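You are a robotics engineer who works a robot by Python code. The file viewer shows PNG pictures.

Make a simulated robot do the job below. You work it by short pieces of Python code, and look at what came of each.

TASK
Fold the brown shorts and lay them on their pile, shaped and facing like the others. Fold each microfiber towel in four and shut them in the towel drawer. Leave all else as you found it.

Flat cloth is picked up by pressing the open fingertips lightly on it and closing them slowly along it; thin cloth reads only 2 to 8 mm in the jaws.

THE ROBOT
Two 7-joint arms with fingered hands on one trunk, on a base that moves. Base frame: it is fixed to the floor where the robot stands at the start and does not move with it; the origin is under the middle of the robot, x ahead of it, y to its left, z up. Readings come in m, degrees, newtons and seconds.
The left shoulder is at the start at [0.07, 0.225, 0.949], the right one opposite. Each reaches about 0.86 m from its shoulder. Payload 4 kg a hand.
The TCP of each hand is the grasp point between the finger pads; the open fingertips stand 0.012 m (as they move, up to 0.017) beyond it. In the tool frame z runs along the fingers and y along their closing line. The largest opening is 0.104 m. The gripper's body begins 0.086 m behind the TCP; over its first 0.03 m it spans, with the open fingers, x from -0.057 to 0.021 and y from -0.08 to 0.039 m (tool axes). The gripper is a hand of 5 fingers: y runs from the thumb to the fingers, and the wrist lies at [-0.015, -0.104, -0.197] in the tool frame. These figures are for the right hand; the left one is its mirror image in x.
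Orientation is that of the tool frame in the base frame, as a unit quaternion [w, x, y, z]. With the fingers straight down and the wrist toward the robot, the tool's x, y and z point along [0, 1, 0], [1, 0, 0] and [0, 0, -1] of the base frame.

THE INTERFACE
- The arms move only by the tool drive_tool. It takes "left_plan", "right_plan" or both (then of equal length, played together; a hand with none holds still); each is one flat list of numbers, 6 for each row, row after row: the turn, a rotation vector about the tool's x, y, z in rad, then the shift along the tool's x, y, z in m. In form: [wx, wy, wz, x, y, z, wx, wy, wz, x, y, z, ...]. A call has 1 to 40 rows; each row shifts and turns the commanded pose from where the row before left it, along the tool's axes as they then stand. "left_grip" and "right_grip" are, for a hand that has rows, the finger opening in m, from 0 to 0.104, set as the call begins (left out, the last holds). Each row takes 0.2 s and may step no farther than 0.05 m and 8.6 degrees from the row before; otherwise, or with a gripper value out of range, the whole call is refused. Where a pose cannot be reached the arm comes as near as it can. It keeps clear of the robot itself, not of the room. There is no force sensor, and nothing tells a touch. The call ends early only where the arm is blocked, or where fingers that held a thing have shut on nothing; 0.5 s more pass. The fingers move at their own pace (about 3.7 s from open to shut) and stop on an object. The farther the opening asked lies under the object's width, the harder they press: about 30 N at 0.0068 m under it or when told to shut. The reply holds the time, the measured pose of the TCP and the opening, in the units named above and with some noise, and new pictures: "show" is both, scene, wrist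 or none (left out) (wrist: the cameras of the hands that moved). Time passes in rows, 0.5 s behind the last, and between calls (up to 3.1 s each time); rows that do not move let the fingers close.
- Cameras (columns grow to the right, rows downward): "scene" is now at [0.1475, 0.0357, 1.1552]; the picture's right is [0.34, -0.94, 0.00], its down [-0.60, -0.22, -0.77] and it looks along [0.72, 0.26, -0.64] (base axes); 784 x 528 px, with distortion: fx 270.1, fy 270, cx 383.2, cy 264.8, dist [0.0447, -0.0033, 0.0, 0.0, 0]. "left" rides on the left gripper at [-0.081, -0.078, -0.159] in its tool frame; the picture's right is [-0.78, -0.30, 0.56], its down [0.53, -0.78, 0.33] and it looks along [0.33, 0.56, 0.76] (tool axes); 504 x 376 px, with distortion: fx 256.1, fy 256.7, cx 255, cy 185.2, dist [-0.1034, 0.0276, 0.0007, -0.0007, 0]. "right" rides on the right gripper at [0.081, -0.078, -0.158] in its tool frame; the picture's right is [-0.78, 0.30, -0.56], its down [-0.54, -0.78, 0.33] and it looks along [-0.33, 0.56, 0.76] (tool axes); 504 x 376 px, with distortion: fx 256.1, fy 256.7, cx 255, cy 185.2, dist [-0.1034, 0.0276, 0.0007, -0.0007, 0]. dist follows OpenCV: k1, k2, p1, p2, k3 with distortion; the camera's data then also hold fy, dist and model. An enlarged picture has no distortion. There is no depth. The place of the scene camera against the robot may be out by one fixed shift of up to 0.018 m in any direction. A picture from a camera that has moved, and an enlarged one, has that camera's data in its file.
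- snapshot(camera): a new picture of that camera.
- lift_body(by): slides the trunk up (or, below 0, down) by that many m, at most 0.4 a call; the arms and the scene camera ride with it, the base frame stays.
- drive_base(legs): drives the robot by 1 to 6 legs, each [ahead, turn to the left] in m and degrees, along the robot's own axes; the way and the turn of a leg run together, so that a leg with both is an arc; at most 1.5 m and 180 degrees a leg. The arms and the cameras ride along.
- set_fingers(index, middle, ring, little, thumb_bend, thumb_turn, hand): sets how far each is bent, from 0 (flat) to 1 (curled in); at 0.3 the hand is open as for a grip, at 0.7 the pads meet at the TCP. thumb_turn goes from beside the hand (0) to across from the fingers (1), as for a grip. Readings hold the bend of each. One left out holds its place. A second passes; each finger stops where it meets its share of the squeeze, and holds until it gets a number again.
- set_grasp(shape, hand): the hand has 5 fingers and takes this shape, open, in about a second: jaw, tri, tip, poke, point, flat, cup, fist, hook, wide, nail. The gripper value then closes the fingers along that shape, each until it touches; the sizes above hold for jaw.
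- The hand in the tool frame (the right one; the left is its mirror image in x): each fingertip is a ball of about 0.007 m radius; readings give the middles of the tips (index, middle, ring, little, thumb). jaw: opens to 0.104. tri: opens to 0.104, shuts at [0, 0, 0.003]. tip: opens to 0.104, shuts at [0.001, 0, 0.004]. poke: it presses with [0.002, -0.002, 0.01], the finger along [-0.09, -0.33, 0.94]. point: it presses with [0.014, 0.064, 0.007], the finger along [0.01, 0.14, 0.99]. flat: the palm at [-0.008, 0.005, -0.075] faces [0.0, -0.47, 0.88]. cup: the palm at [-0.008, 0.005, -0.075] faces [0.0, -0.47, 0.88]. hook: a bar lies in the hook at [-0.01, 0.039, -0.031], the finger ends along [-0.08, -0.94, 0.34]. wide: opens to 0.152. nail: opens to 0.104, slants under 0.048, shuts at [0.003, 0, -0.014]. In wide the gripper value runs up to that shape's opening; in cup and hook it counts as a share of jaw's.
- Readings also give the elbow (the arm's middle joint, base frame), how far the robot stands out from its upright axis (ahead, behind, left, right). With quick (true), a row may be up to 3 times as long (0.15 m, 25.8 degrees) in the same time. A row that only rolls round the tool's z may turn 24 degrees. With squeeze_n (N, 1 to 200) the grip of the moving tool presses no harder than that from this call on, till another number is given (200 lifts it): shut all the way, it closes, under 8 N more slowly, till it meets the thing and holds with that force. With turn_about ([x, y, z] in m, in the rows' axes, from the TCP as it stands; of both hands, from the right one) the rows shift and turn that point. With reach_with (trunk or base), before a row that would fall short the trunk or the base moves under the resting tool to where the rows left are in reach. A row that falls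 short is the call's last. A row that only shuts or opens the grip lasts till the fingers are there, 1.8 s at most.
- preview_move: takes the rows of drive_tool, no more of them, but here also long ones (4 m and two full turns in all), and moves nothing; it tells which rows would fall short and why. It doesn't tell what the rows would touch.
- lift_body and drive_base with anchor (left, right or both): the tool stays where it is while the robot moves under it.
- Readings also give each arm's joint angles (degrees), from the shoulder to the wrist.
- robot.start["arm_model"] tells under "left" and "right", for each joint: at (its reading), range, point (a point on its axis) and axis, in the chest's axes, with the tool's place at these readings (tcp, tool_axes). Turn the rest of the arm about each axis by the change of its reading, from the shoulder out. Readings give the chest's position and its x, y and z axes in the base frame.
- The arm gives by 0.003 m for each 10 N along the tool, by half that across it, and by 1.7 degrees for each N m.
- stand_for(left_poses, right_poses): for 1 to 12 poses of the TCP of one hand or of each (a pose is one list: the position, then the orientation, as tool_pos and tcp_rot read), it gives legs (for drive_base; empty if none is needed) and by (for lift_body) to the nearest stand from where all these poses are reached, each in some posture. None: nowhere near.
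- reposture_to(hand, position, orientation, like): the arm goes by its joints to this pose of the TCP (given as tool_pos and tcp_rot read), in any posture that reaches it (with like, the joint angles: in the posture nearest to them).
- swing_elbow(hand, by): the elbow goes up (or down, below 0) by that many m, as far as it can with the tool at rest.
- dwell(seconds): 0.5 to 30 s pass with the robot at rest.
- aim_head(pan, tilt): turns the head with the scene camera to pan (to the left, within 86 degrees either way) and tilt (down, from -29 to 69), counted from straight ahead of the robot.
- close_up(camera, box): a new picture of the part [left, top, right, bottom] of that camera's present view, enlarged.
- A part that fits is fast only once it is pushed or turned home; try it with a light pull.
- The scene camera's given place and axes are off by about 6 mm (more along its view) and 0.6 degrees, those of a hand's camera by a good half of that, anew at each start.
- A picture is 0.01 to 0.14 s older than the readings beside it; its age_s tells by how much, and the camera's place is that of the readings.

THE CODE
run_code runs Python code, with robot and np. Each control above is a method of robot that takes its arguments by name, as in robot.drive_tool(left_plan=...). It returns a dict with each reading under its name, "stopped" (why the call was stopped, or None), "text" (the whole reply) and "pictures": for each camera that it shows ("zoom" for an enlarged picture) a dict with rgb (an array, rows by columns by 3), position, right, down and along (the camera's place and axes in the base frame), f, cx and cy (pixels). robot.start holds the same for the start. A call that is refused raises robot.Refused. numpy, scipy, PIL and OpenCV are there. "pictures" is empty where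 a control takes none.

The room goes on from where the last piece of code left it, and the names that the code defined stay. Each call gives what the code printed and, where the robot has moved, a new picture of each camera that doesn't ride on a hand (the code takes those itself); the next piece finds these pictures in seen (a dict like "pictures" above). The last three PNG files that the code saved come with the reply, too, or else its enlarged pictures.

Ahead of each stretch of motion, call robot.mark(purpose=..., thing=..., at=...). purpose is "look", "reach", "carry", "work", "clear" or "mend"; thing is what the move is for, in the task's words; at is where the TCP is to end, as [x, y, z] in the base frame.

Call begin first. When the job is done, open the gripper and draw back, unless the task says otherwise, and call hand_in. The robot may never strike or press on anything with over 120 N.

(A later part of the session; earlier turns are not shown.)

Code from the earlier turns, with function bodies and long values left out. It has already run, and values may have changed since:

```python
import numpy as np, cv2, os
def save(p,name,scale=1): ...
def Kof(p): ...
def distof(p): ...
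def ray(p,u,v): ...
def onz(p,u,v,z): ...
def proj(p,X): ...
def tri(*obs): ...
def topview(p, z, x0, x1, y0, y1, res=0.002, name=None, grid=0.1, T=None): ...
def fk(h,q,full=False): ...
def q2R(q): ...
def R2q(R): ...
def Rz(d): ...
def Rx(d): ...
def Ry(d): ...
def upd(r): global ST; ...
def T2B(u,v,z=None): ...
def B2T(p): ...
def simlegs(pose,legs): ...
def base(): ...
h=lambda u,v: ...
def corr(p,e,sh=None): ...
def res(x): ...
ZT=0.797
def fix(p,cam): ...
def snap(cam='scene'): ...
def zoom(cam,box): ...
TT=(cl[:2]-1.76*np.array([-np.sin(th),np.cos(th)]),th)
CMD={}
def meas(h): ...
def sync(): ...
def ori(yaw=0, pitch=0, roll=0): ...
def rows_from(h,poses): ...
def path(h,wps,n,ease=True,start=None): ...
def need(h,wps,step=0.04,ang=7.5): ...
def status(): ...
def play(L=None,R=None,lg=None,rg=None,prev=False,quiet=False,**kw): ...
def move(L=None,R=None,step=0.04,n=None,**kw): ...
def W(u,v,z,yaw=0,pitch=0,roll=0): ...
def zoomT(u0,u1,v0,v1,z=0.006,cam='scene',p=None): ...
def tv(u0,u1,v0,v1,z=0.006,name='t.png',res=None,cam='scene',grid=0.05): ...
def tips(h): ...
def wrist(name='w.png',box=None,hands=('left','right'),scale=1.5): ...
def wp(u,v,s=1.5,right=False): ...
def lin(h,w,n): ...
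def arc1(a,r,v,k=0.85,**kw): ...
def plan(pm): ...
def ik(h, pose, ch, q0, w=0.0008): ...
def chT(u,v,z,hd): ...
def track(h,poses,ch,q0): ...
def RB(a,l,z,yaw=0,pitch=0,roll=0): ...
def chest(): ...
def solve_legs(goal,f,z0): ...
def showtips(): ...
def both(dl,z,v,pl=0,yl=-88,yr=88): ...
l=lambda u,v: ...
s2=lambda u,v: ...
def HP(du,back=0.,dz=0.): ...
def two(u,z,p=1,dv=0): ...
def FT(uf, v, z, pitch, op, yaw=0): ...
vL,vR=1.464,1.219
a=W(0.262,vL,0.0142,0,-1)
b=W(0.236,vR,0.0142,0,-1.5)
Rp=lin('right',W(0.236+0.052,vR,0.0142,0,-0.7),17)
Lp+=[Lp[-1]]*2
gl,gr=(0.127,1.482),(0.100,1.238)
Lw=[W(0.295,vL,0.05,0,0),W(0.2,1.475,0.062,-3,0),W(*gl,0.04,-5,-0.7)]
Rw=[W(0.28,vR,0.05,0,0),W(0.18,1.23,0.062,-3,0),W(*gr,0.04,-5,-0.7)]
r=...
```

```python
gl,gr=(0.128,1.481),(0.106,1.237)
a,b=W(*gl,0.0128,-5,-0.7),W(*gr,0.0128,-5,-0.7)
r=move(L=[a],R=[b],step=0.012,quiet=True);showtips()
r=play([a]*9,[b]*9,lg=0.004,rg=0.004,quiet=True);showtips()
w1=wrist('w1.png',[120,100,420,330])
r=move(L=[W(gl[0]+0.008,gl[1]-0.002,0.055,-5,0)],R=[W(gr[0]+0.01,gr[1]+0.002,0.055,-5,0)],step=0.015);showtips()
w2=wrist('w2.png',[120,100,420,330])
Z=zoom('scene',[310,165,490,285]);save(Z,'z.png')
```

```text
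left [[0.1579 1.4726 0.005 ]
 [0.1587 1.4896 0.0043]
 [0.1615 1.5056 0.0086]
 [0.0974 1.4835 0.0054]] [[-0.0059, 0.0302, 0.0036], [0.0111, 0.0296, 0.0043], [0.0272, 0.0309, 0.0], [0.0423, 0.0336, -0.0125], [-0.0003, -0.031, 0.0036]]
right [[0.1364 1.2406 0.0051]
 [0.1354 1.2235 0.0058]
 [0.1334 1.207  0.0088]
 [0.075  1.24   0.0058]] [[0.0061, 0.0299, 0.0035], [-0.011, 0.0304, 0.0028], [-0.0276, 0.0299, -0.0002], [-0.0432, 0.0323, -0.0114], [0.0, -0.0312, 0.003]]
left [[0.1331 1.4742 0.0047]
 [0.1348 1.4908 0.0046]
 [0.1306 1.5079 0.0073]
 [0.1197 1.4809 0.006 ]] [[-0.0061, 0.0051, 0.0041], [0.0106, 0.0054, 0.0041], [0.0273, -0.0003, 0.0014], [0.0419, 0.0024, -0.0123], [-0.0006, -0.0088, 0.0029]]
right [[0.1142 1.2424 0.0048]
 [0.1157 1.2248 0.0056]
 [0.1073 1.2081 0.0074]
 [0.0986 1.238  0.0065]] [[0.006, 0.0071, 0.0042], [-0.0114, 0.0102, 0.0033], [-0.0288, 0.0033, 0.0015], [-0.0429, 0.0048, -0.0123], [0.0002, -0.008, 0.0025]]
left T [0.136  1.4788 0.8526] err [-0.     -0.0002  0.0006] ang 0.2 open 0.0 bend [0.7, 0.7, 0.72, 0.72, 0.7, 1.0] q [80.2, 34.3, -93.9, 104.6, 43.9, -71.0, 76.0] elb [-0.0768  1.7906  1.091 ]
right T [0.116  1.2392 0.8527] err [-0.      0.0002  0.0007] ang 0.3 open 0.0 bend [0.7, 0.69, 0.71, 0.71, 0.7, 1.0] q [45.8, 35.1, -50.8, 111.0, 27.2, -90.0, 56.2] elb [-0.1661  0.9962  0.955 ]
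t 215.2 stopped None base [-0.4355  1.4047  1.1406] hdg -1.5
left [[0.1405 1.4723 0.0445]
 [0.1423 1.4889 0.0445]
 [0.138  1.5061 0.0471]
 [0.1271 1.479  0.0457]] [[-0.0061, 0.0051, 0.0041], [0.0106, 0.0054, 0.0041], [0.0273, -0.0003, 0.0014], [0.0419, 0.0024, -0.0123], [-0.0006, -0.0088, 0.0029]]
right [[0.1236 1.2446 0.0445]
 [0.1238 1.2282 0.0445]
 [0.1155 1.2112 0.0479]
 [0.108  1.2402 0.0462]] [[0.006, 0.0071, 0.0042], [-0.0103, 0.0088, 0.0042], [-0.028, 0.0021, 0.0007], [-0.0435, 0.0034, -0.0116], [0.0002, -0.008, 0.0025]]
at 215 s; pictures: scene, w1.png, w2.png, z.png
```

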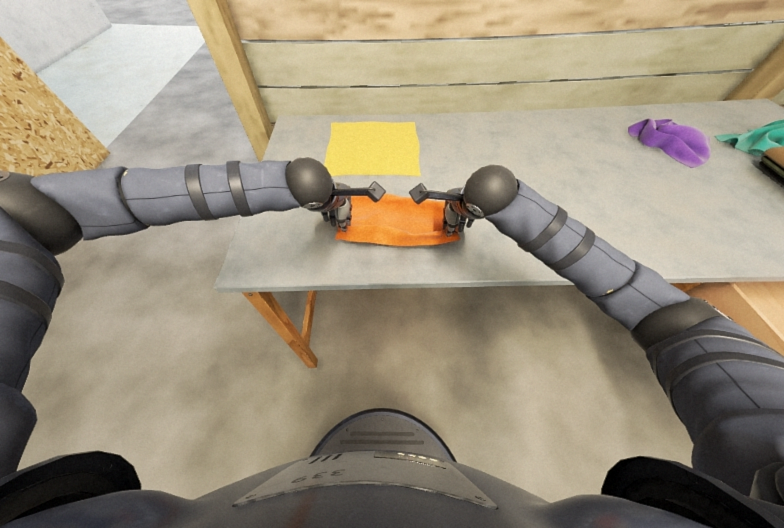

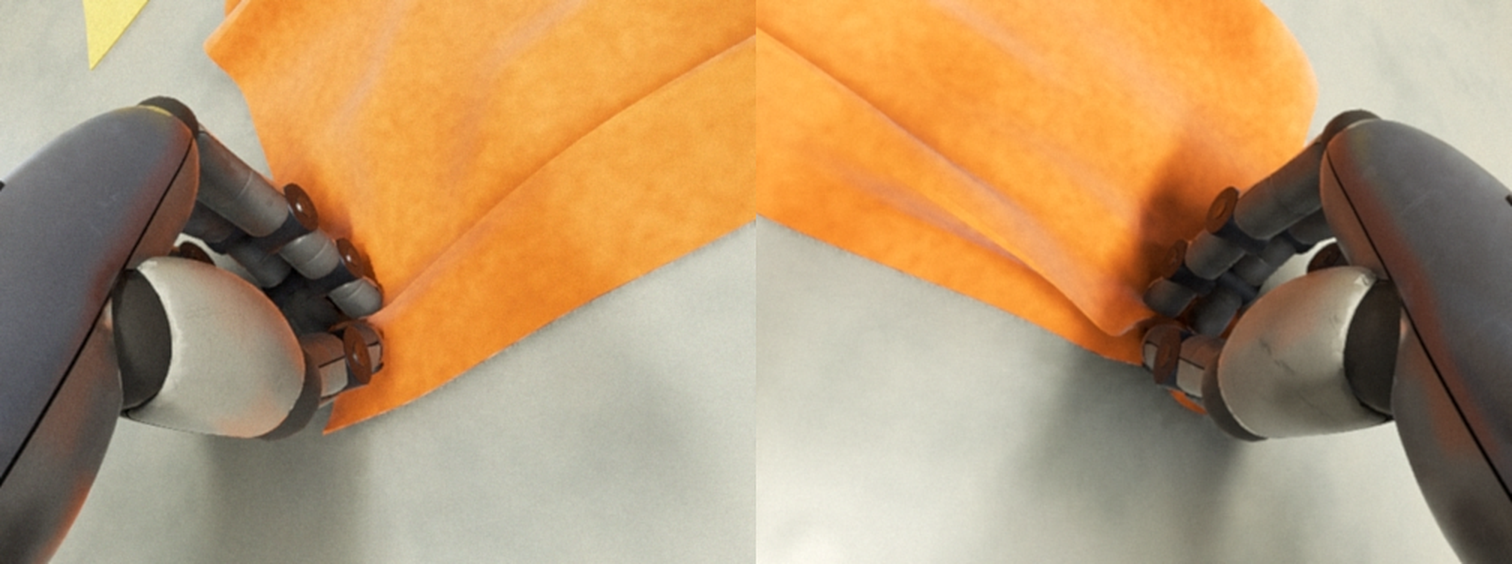

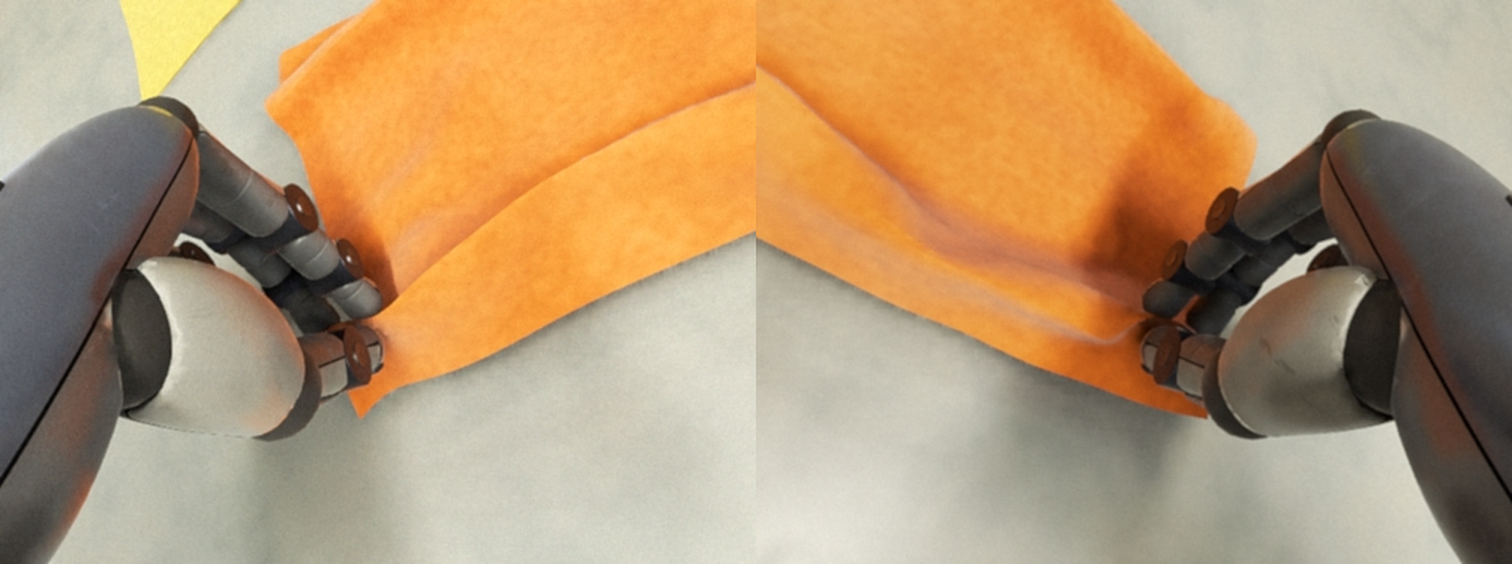

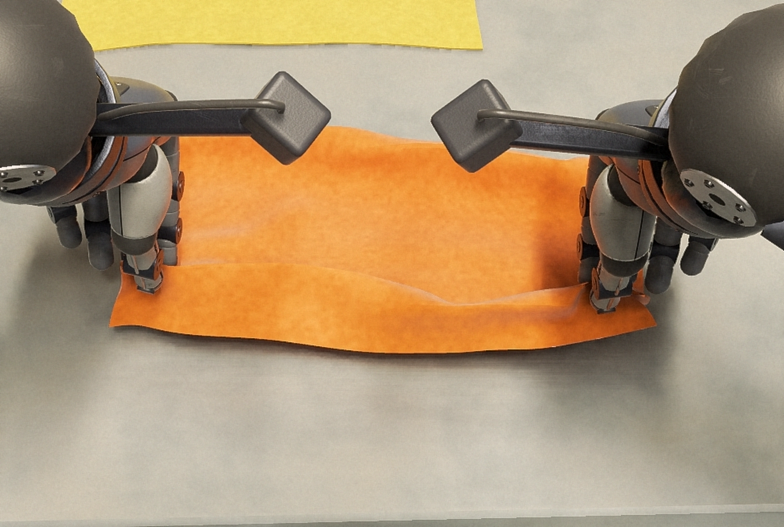

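```python
BX=[195,185,315,275]
c0=wrist('w0.png',BX)
r=move(L=[W(0.185,1.474,0.17,-2,0)],R=[W(0.178,1.233,0.17,-2,0)],step=0.03);showtips()
c1=wrist('w1.png',BX)
Z=zoom('scene',[290,120,520,275]);save(Z,'z.png')
```

```text
left T [0.185  1.474  0.9673] err [-0.     -0.      0.0003] ang 0.2 open 0.0 bend [0.7, 0.7, 0.72, 0.72, 0.7, 1.0] q [91.3, 30.1, -87.7, 95.1, 57.5, -77.0, 67.4] elb [-0.0617  1.7692  1.149 ]
right T [0.178  1.2331 0.968 ] err [-0.      0.0001  0.001 ] ang 0.2 open 0.0 bend [0.7, 0.69, 0.71, 0.71, 0.7, 1.0] q [61.9, 29.9, -45.8, 98.9, 38.0, -95.6, 44.4] elb [-0.109   1.0203  1.016 ]
t 217.3 stopped None base [-0.4354  1.4046  1.1414] hdg -1.5
left [[0.1898 1.4677 0.1592]
 [0.1908 1.4844 0.1592]
 [0.1857 1.5013 0.1619]
 [0.1762 1.475  0.1598]] [[-0.0061, 0.0051, 0.0041], [0.0106, 0.0054, 0.0041], [0.0273, -0.0003, 0.0014], [0.0419, 0.0024, -0.0123], [0.0007, -0.0088, 0.0035]]
right [[0.1853 1.2389 0.1598]
 [0.1864 1.2225 0.1598]
 [0.1791 1.2051 0.1634]
 [0.17   1.2336 0.1615]] [[0.006, 0.0071, 0.0042], [-0.0103, 0.0088, 0.0042], [-0.028, 0.0021, 0.0007], [-0.0435, 0.0034, -0.0116], [0.0002, -0.008, 0.0025]]
at 218 s; pictures: scene, w0.png, w1.png, z.png
```

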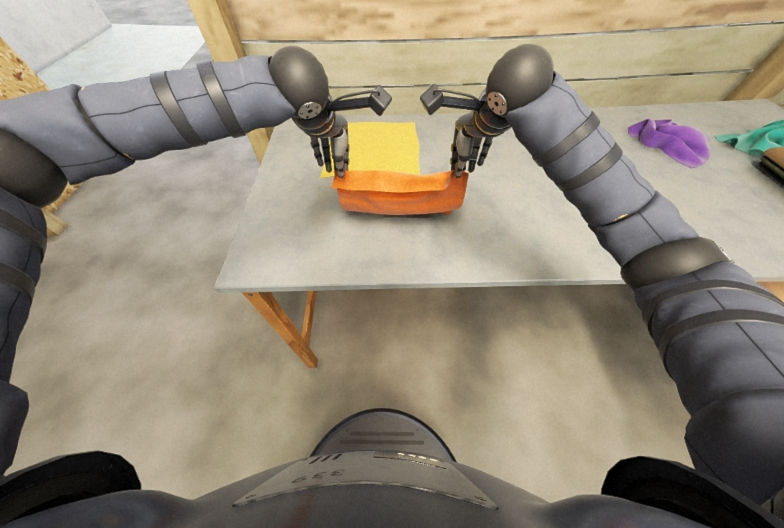

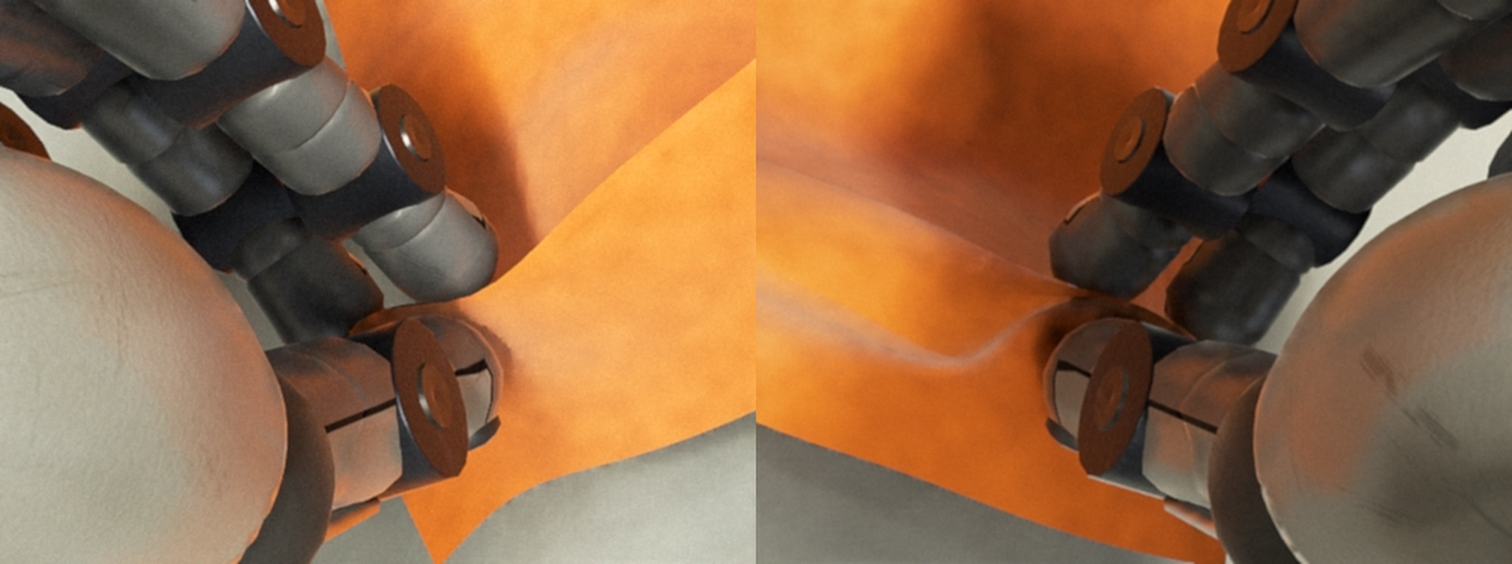

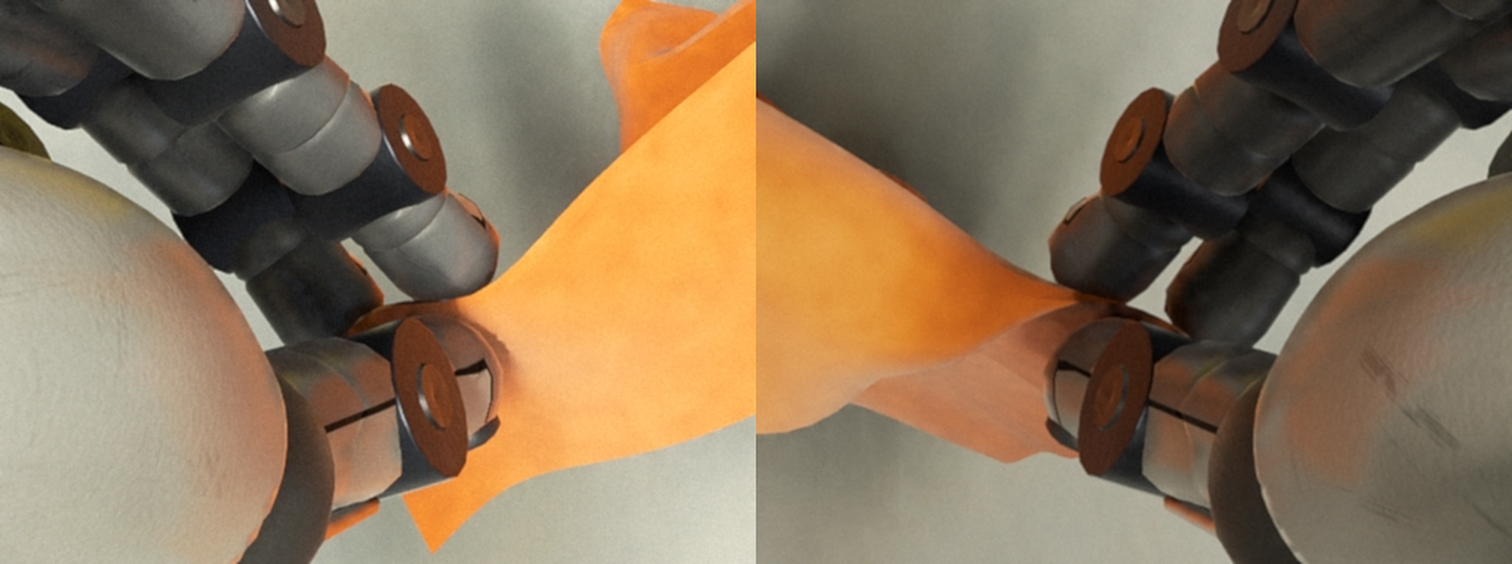

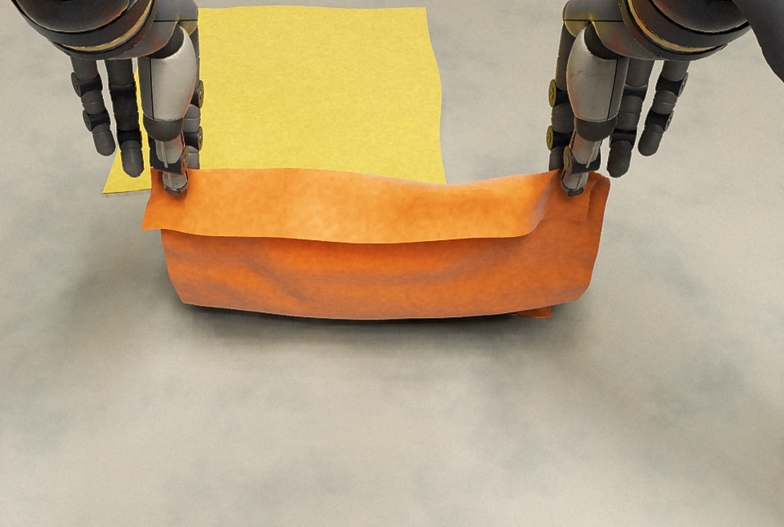

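```python
vL,vR=1.4735,1.2335
r=move(L=[W(0.2,vL,0.275,0,4)],R=[W(0.2,vR,0.275,0,4)],step=0.03);showtips()
c1=wrist('w1.png',BX);w=wrist('w2.png')
Z=zoom('scene',[290,80,520,250]);save(Z,'z.png')
```

```text
left T [0.2    1.4745 1.0722] err [0.     0.001  0.0002] ang 0.5 open 0.0 bend [0.7, 0.7, 0.72, 0.72, 0.7, 1.0] q [100.3, 27.9, -83.3, 90.5, 62.8, -82.9, 63.8] elb [-0.0613  1.758   1.198 ]
right T [0.1998 1.2338 1.0735] err [-0.0002  0.0003  0.0015] ang 0.2 open 0.0 bend [0.7, 0.69, 0.71, 0.71, 0.7, 1.0] q [74.2, 27.0, -43.6, 92.8, 42.2, -99.4, 39.2] elb [-0.0809  1.0334  1.074 ]
t 219.2 stopped None base [-0.4354  1.4049  1.1419] hdg -1.5
left [[0.2053 1.4683 0.2645]
 [0.2057 1.485  0.2644]
 [0.1999 1.5017 0.2666]
 [0.1915 1.4752 0.2641]] [[-0.0061, 0.0051, 0.0041], [0.0106, 0.0054, 0.0041], [0.0273, -0.0003, 0.0014], [0.0419, 0.0024, -0.0123], [0.0007, -0.0088, 0.0035]]
right [[0.2071 1.2398 0.2658]
 [0.2089 1.2235 0.2659]
 [0.202  1.2058 0.269 ]
 [0.192  1.234  0.2665]] [[0.006, 0.0071, 0.0042], [-0.0103, 0.0088, 0.0042], [-0.028, 0.0021, 0.0007], [-0.0435, 0.0034, -0.0116], [0.0002, -0.008, 0.0025]]
at 222 s; pictures: scene, w1.png, w2.png, z.png
```

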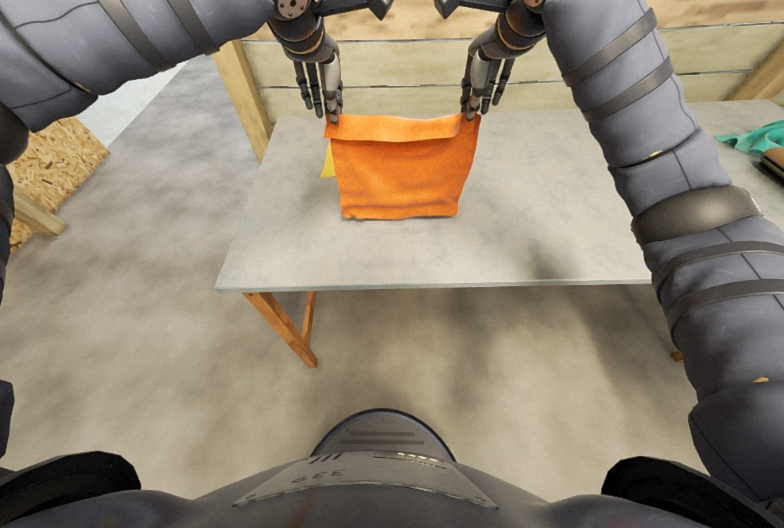

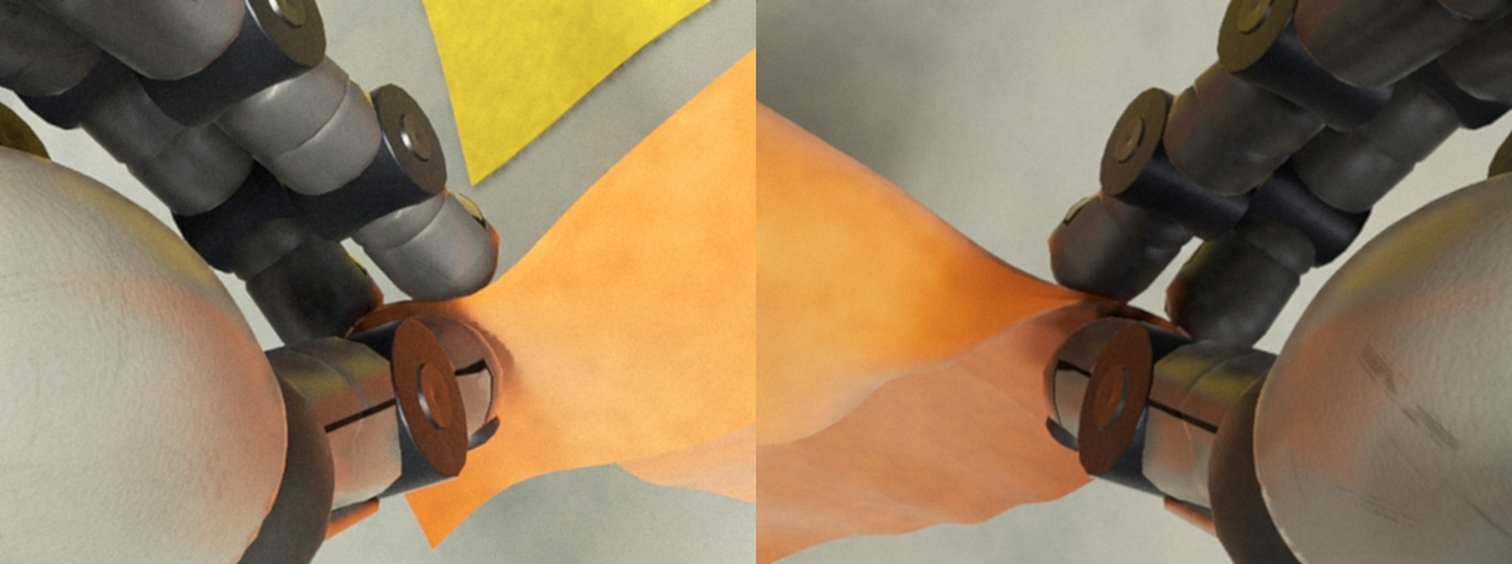

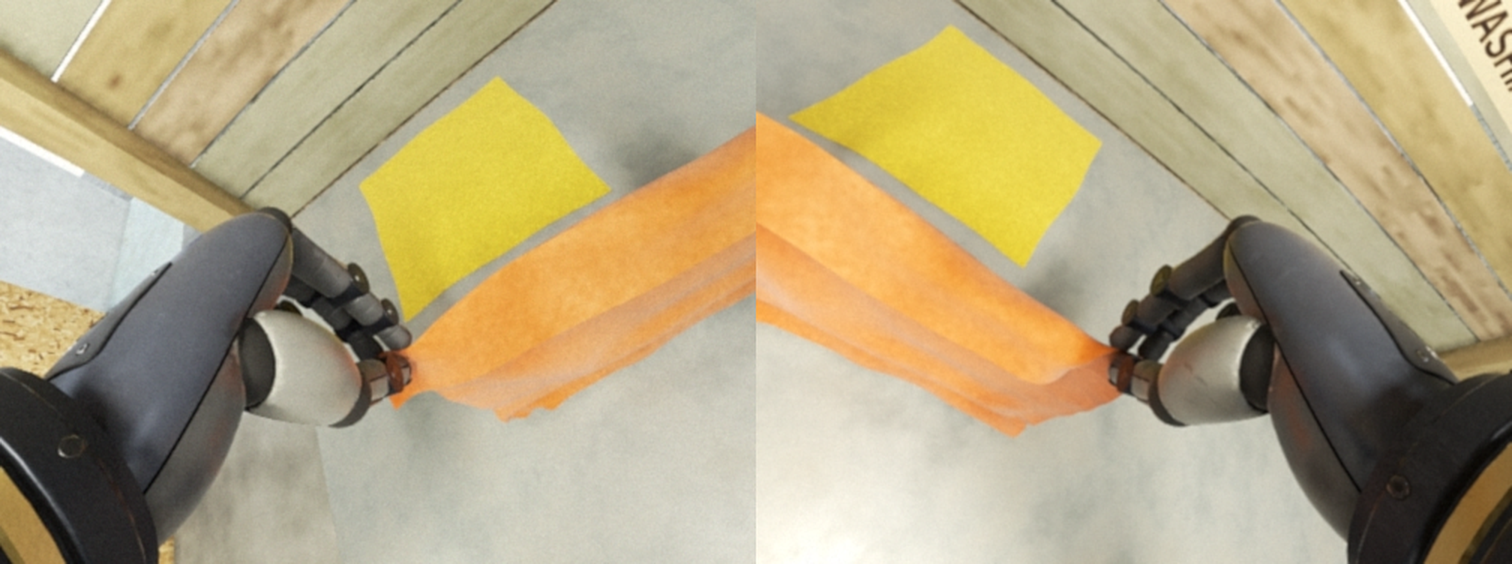

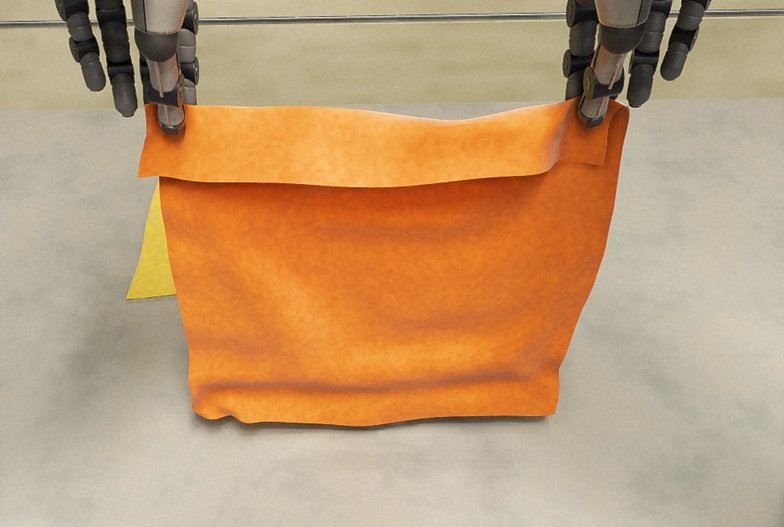

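```python
robot.mark(purpose='work',thing='fold the orange microfiber towel in half',at=[float(x) for x in T2B(0.14,vR,ZT+0.03)])
def two(u,z,p=0): return W(u,vL,z,0,p),W(u,vR,z,0,p)
ws=[two(0.24,0.277,2),two(0.225,0.262,2),two(0.185,0.24,2),two(0.115,0.178,0),two(0.05,0.113,-3)]
Lw=[x[0] for x in ws];Rw=[x[1] for x in ws]
r=move(L=Lw,R=Rw,step=0.025,prev=True)
if 'every row is in reach' in r['text']:
    r=move(L=Lw,R=Rw,step=0.025);showtips()
    w=wrist('w2.png')
    ims=[topview(w[k],ZT+0.006,0.0,0.3,*vv,0.0005,None,T=TT,grid=0.025) for k,vv in(('left',(1.28,1.58)),('right',(1.14,1.44)))];save(np.hstack(ims),'t.png')
    Z=zoom('scene',[290,170,520,300]);save(Z,'z.png')
```

```text
every row is in reach
left fingertips at the last pose, as now bent (base frame): [[0.504, 1.415, 0.906], [0.503, 1.432, 0.906], [0.495, 1.447, 0.91], [0.495, 1.463, 0.922], [0.489, 1.42, 0.908]]
right fingertips at the last pose, as now bent (base frame): [[0.539, 1.19, 0.906], [0.543, 1.173, 0.906], [0.539, 1.155, 0.91], [0.544, 1.141, 0.922], [0.525, 1.182, 0.908]]
left T [0.0496 1.4743 0.9101] err [-0.0004  0.0008  0.0001] ang 0.2 open 0.0 bend [0.7, 0.7, 0.72, 0.72, 0.7, 1.0] q [86.1, 35.8, -91.4, 121.9, 51.4, -87.3, 89.0] elb [-0.0777  1.7988  1.122 ]
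right T [0.0501 1.2337 0.9104] err [0.0001 0.0002 0.0004] ang 0.5 open 0.0 bend [0.7, 0.69, 0.71, 0.71, 0.7, 1.0] q [47.4, 40.2, -45.6, 125.3, 38.4, -100.5, 55.8] elb [-0.1736  0.972   0.975 ]
t 225.9 stopped None base [-0.4356  1.4046  1.1415] hdg -1.5
left [[0.0545 1.4682 0.1018]
 [0.0548 1.4849 0.1017]
 [0.0492 1.5016 0.1046]
 [0.0407 1.475  0.1031]] [[-0.0061, 0.0051, 0.0041], [0.0106, 0.0054, 0.0041], [0.0273, -0.0003, 0.0014], [0.0419, 0.0024, -0.0123], [0.0007, -0.0088, 0.0035]]
right [[0.057  1.2397 0.1019]
 [0.0587 1.2234 0.1017]
 [0.0521 1.2057 0.1054]
 [0.042  1.2339 0.1043]] [[0.006, 0.0071, 0.0042], [-0.0103, 0.0088, 0.0042], [-0.028, 0.0021, 0.0007], [-0.0435, 0.0034, -0.0116], [0.0002, -0.008, 0.0025]]
at 226 s; pictures: scene, w2.png, t.png, z.png
```

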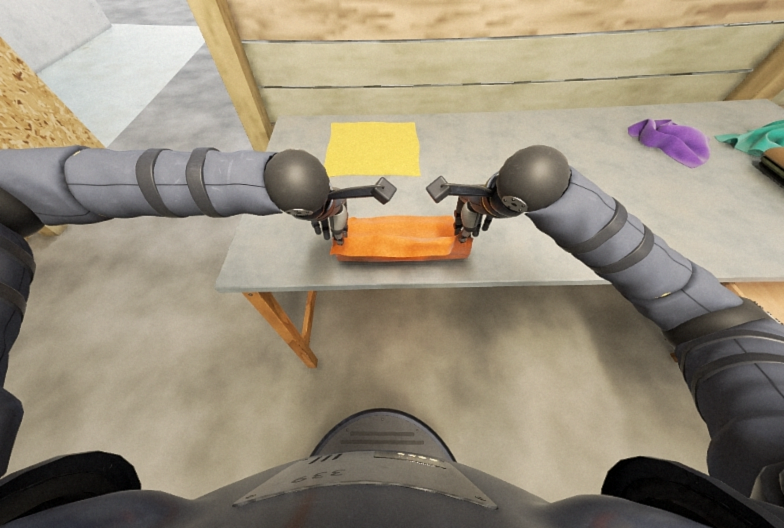

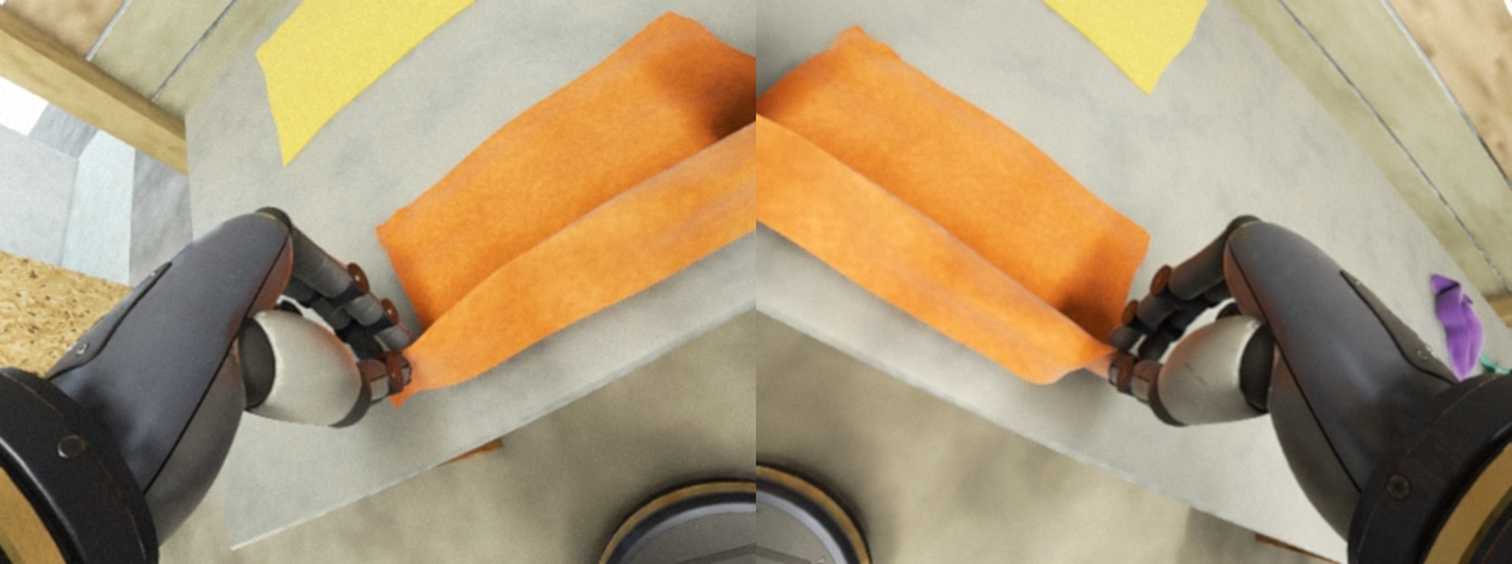

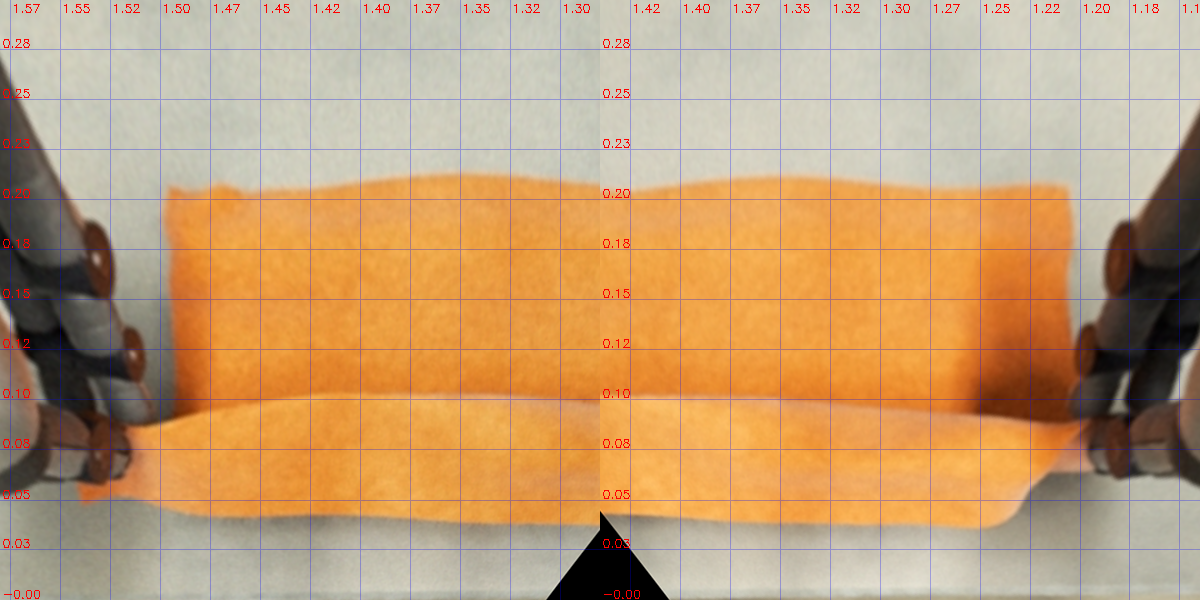

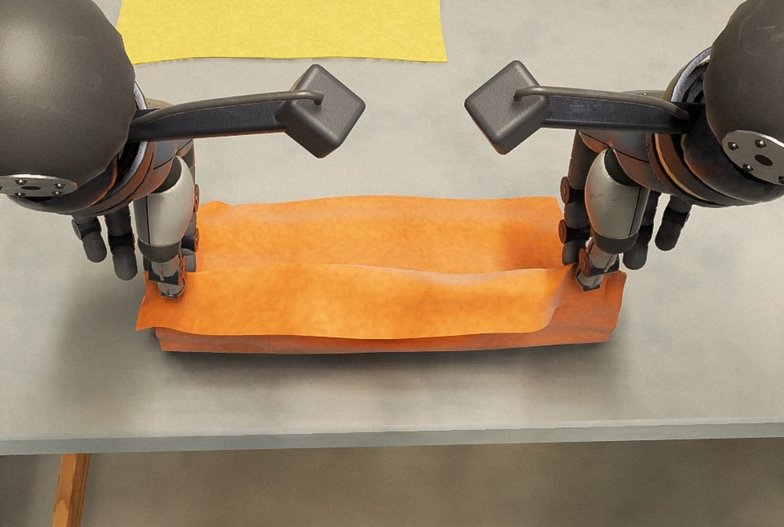

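```python
ws=[two(0.075,0.098,-8),two(0.112,0.062,-14),two(0.146,0.03,-18)]
Lw=[x[0] for x in ws];Rw=[x[1] for x in ws]
r=move(L=Lw,R=Rw,step=0.02,quiet=True)
w=wrist('w1.png')
a,b=two(0.146,0.034,0)
r=play([CMD['left']]*3+lin('left',a,7),[CMD['right']]*3+lin('right',b,7),lg=0.07,rg=0.07);showtips()
w=wrist('w2.png')
Z=tv(-0.03,0.4,1.1,1.6,z=0.008)
```

```text
left T [0.1453 1.4734 0.8322] err [-0.0007 -0.0001  0.0012] ang 0.3 open 0.0701 bend [0.43, 0.43, 0.43, 0.44, 0.43, 0.99] q [79.4, 31.0, -96.3, 100.7, 41.8, -71.5, 81.8] elb [-0.0691  1.7743  1.086 ]
right T [0.1459 1.2336 0.8317] err [-0.0001  0.0001  0.0007] ang 0.2 open 0.0704 bend [0.43, 0.43, 0.43, 0.43, 0.43, 0.99] q [46.0, 34.6, -51.1, 103.1, 29.1, -81.1, 48.4] elb [-0.1646  0.999   0.956 ]
t 231.8 stopped None base [-0.4357  1.4046  1.1414] hdg -1.5
left [[0.1876 1.4674 0.0234]
 [0.1871 1.4848 0.0243]
 [0.1882 1.5005 0.0276]
 [0.1023 1.4739 0.0259]] [[-0.006, 0.0423, 0.0048], [0.0114, 0.0418, 0.0038], [0.0271, 0.0429, 0.0004], [0.0422, 0.0442, -0.0143], [0.0004, -0.043, 0.0024]]
right [[0.1879 1.2398 0.0239]
 [0.1879 1.2228 0.0237]
 [0.1889 1.2053 0.0279]
 [0.1032 1.2339 0.0252]] [[0.0063, 0.042, 0.0038], [-0.0107, 0.042, 0.004], [-0.0282, 0.043, -0.0001], [-0.0431, 0.0447, -0.0133], [0.0002, -0.0427, 0.0025]]
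at 232 s; pictures: scene, w1.png, w2.png, t.png
```

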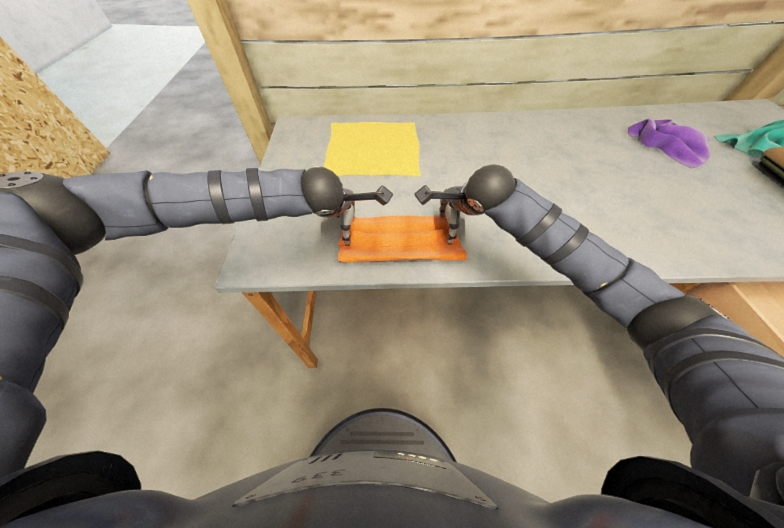

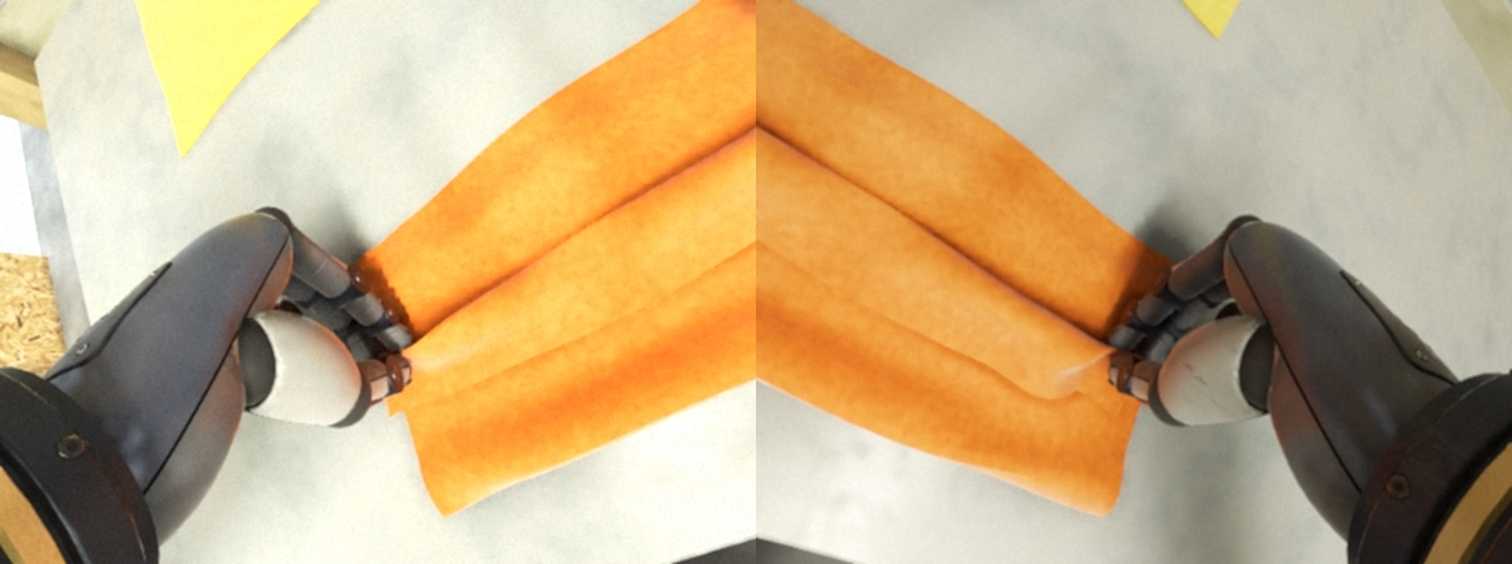

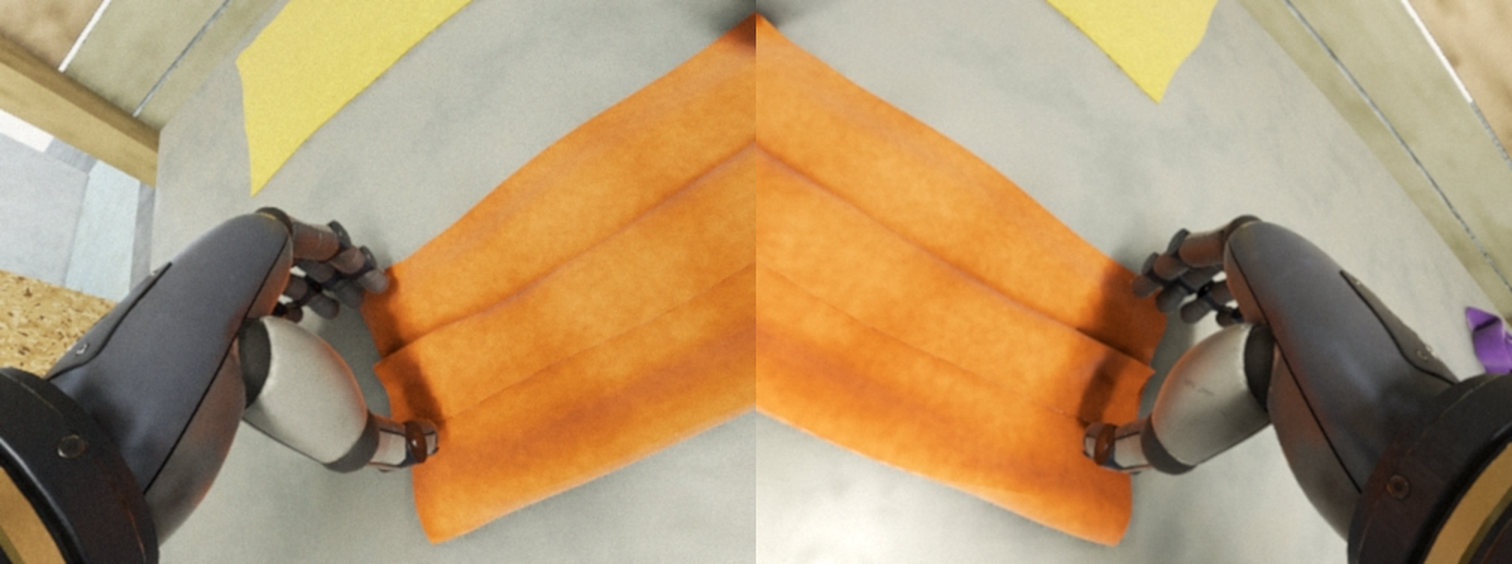

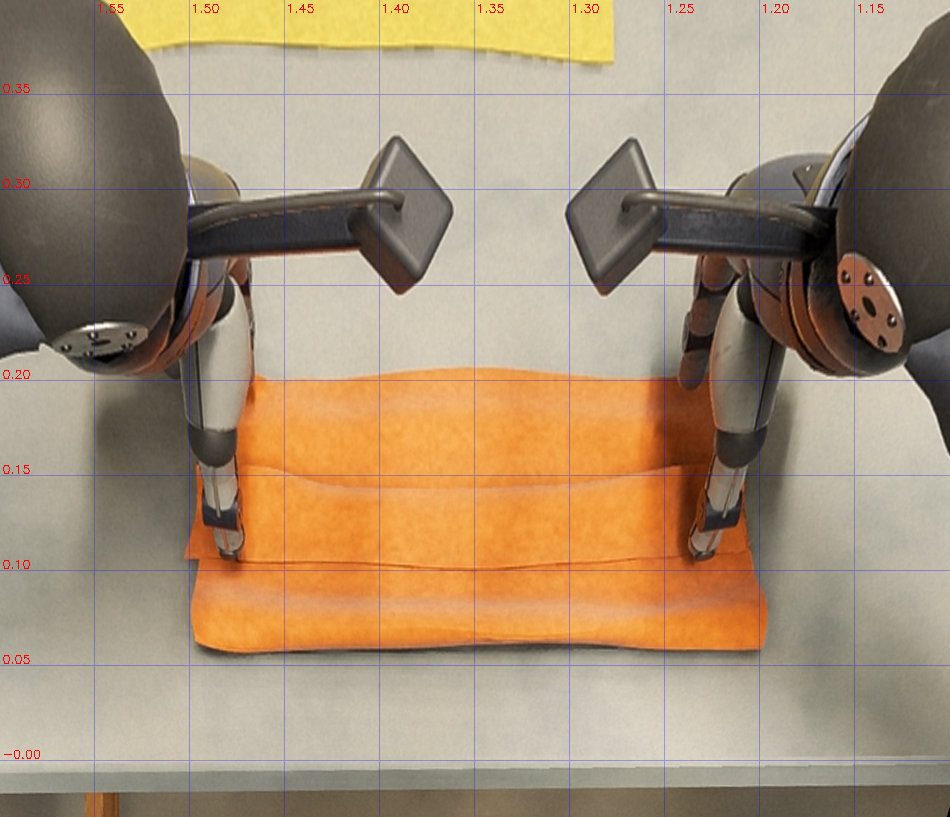

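```python
def TP(ut,v,z,op,dz=0.0025,yaw=0):
    # thumb tip's middle at u=ut, its underside commanded z over ZT; fingers dz higher
    sp=op+0.015;p=np.degrees(np.arcsin(dz/sp));R=ori(yaw,p);t=R@np.array([0,-sp/2,0.003]);return (T2B(ut,v,ZT+z+0.007)-t,R)
vL,vR=1.470,1.236
Lp=path('left',[TP(0.083,vL,0.022,0.015)],10);Rp=path('right',[TP(0.084,vR,0.022,0.015)],10)
Lp+=path('left',[TP(0.083,vL,0.003,0.015)],3,start=Lp[-1]);Rp+=path('right',[TP(0.084,vR,0.003,0.015)],3,start=Rp[-1])
r=play(Lp,Rp,lg=0.015,rg=0.015,quiet=True);showtips()
w=wrist('w1.png',[150,130,390,310])
ops=np.linspace(0.015,0.104,17)[1:]
r=play([TP(0.083,vL,0.003,o) for o in ops],[TP(0.084,vR,0.003,o) for o in ops],lg=0.104,rg=0.104);showtips()
w=wrist('w2.png')
Z=tv(-0.03,0.4,1.1,1.6,z=0.008)
```

```text
left [[0.1111 1.4635 0.0077]
 [0.1132 1.4812 0.0076]
 [0.1126 1.497  0.0119]
 [0.0826 1.4705 0.0061]] [[-0.0065, 0.0132, 0.0037], [0.0112, 0.0153, 0.004], [0.027, 0.0151, -0.0003], [0.0426, 0.0172, -0.0115], [0.0005, -0.0153, 0.0029]]
right [[0.1134 1.2421 0.0082]
 [0.1135 1.2255 0.0085]
 [0.1137 1.208  0.0126]
 [0.0841 1.2367 0.0068]] [[0.0058, 0.0143, 0.0041], [-0.0108, 0.0144, 0.0038], [-0.0283, 0.0151, -0.0002], [-0.042, 0.017, -0.0123], [0.0003, -0.015, 0.0029]]
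left T [0.1419 1.4698 0.8129] err [-0.0005 -0.0002  0.0017] ang 0.1 open 0.0921 bend [0.31, 0.3, 0.3, 0.33, 0.38, 0.97] q [76.8, 30.2, -96.8, 100.5, 37.3, -71.3, 83.9] elb [-0.0706  1.7705  1.072 ]
right T [0.1437 1.2359 0.8127] err [ 0.0003 -0.0001  0.0015] ang 0.3 open 0.0977 bend [0.31, 0.3, 0.3, 0.3, 0.34, 0.97] q [43.1, 34.4, -51.2, 102.9, 26.1, -78.4, 49.1] elb [-0.1735  1.0003  0.945 ]
t 238.6 stopped None base [-0.4358  1.4047  1.1416] hdg -1.5
left [[0.2005 1.4634 0.007 ]
 [0.2015 1.4809 0.0061]
 [0.201  1.4967 0.0101]
 [0.086  1.469  0.0064]] [[-0.0063, 0.0585, 0.0031], [0.0112, 0.0595, 0.004], [0.027, 0.059, 0.0], [0.0415, 0.0545, -0.0183], [-0.0009, -0.056, 0.0014]]
right [[0.2021 1.2423 0.0067]
 [0.2027 1.2247 0.0059]
 [0.2045 1.2081 0.0099]
 [0.085  1.2349 0.0053]] [[0.0064, 0.0583, 0.003], [-0.0112, 0.059, 0.0038], [-0.0277, 0.0608, -0.0003], [-0.0437, 0.0566, -0.0192], [-0.0011, -0.0588, 0.0024]]
at 240 s; pictures: scene, w1.png, w2.png, t.png
```

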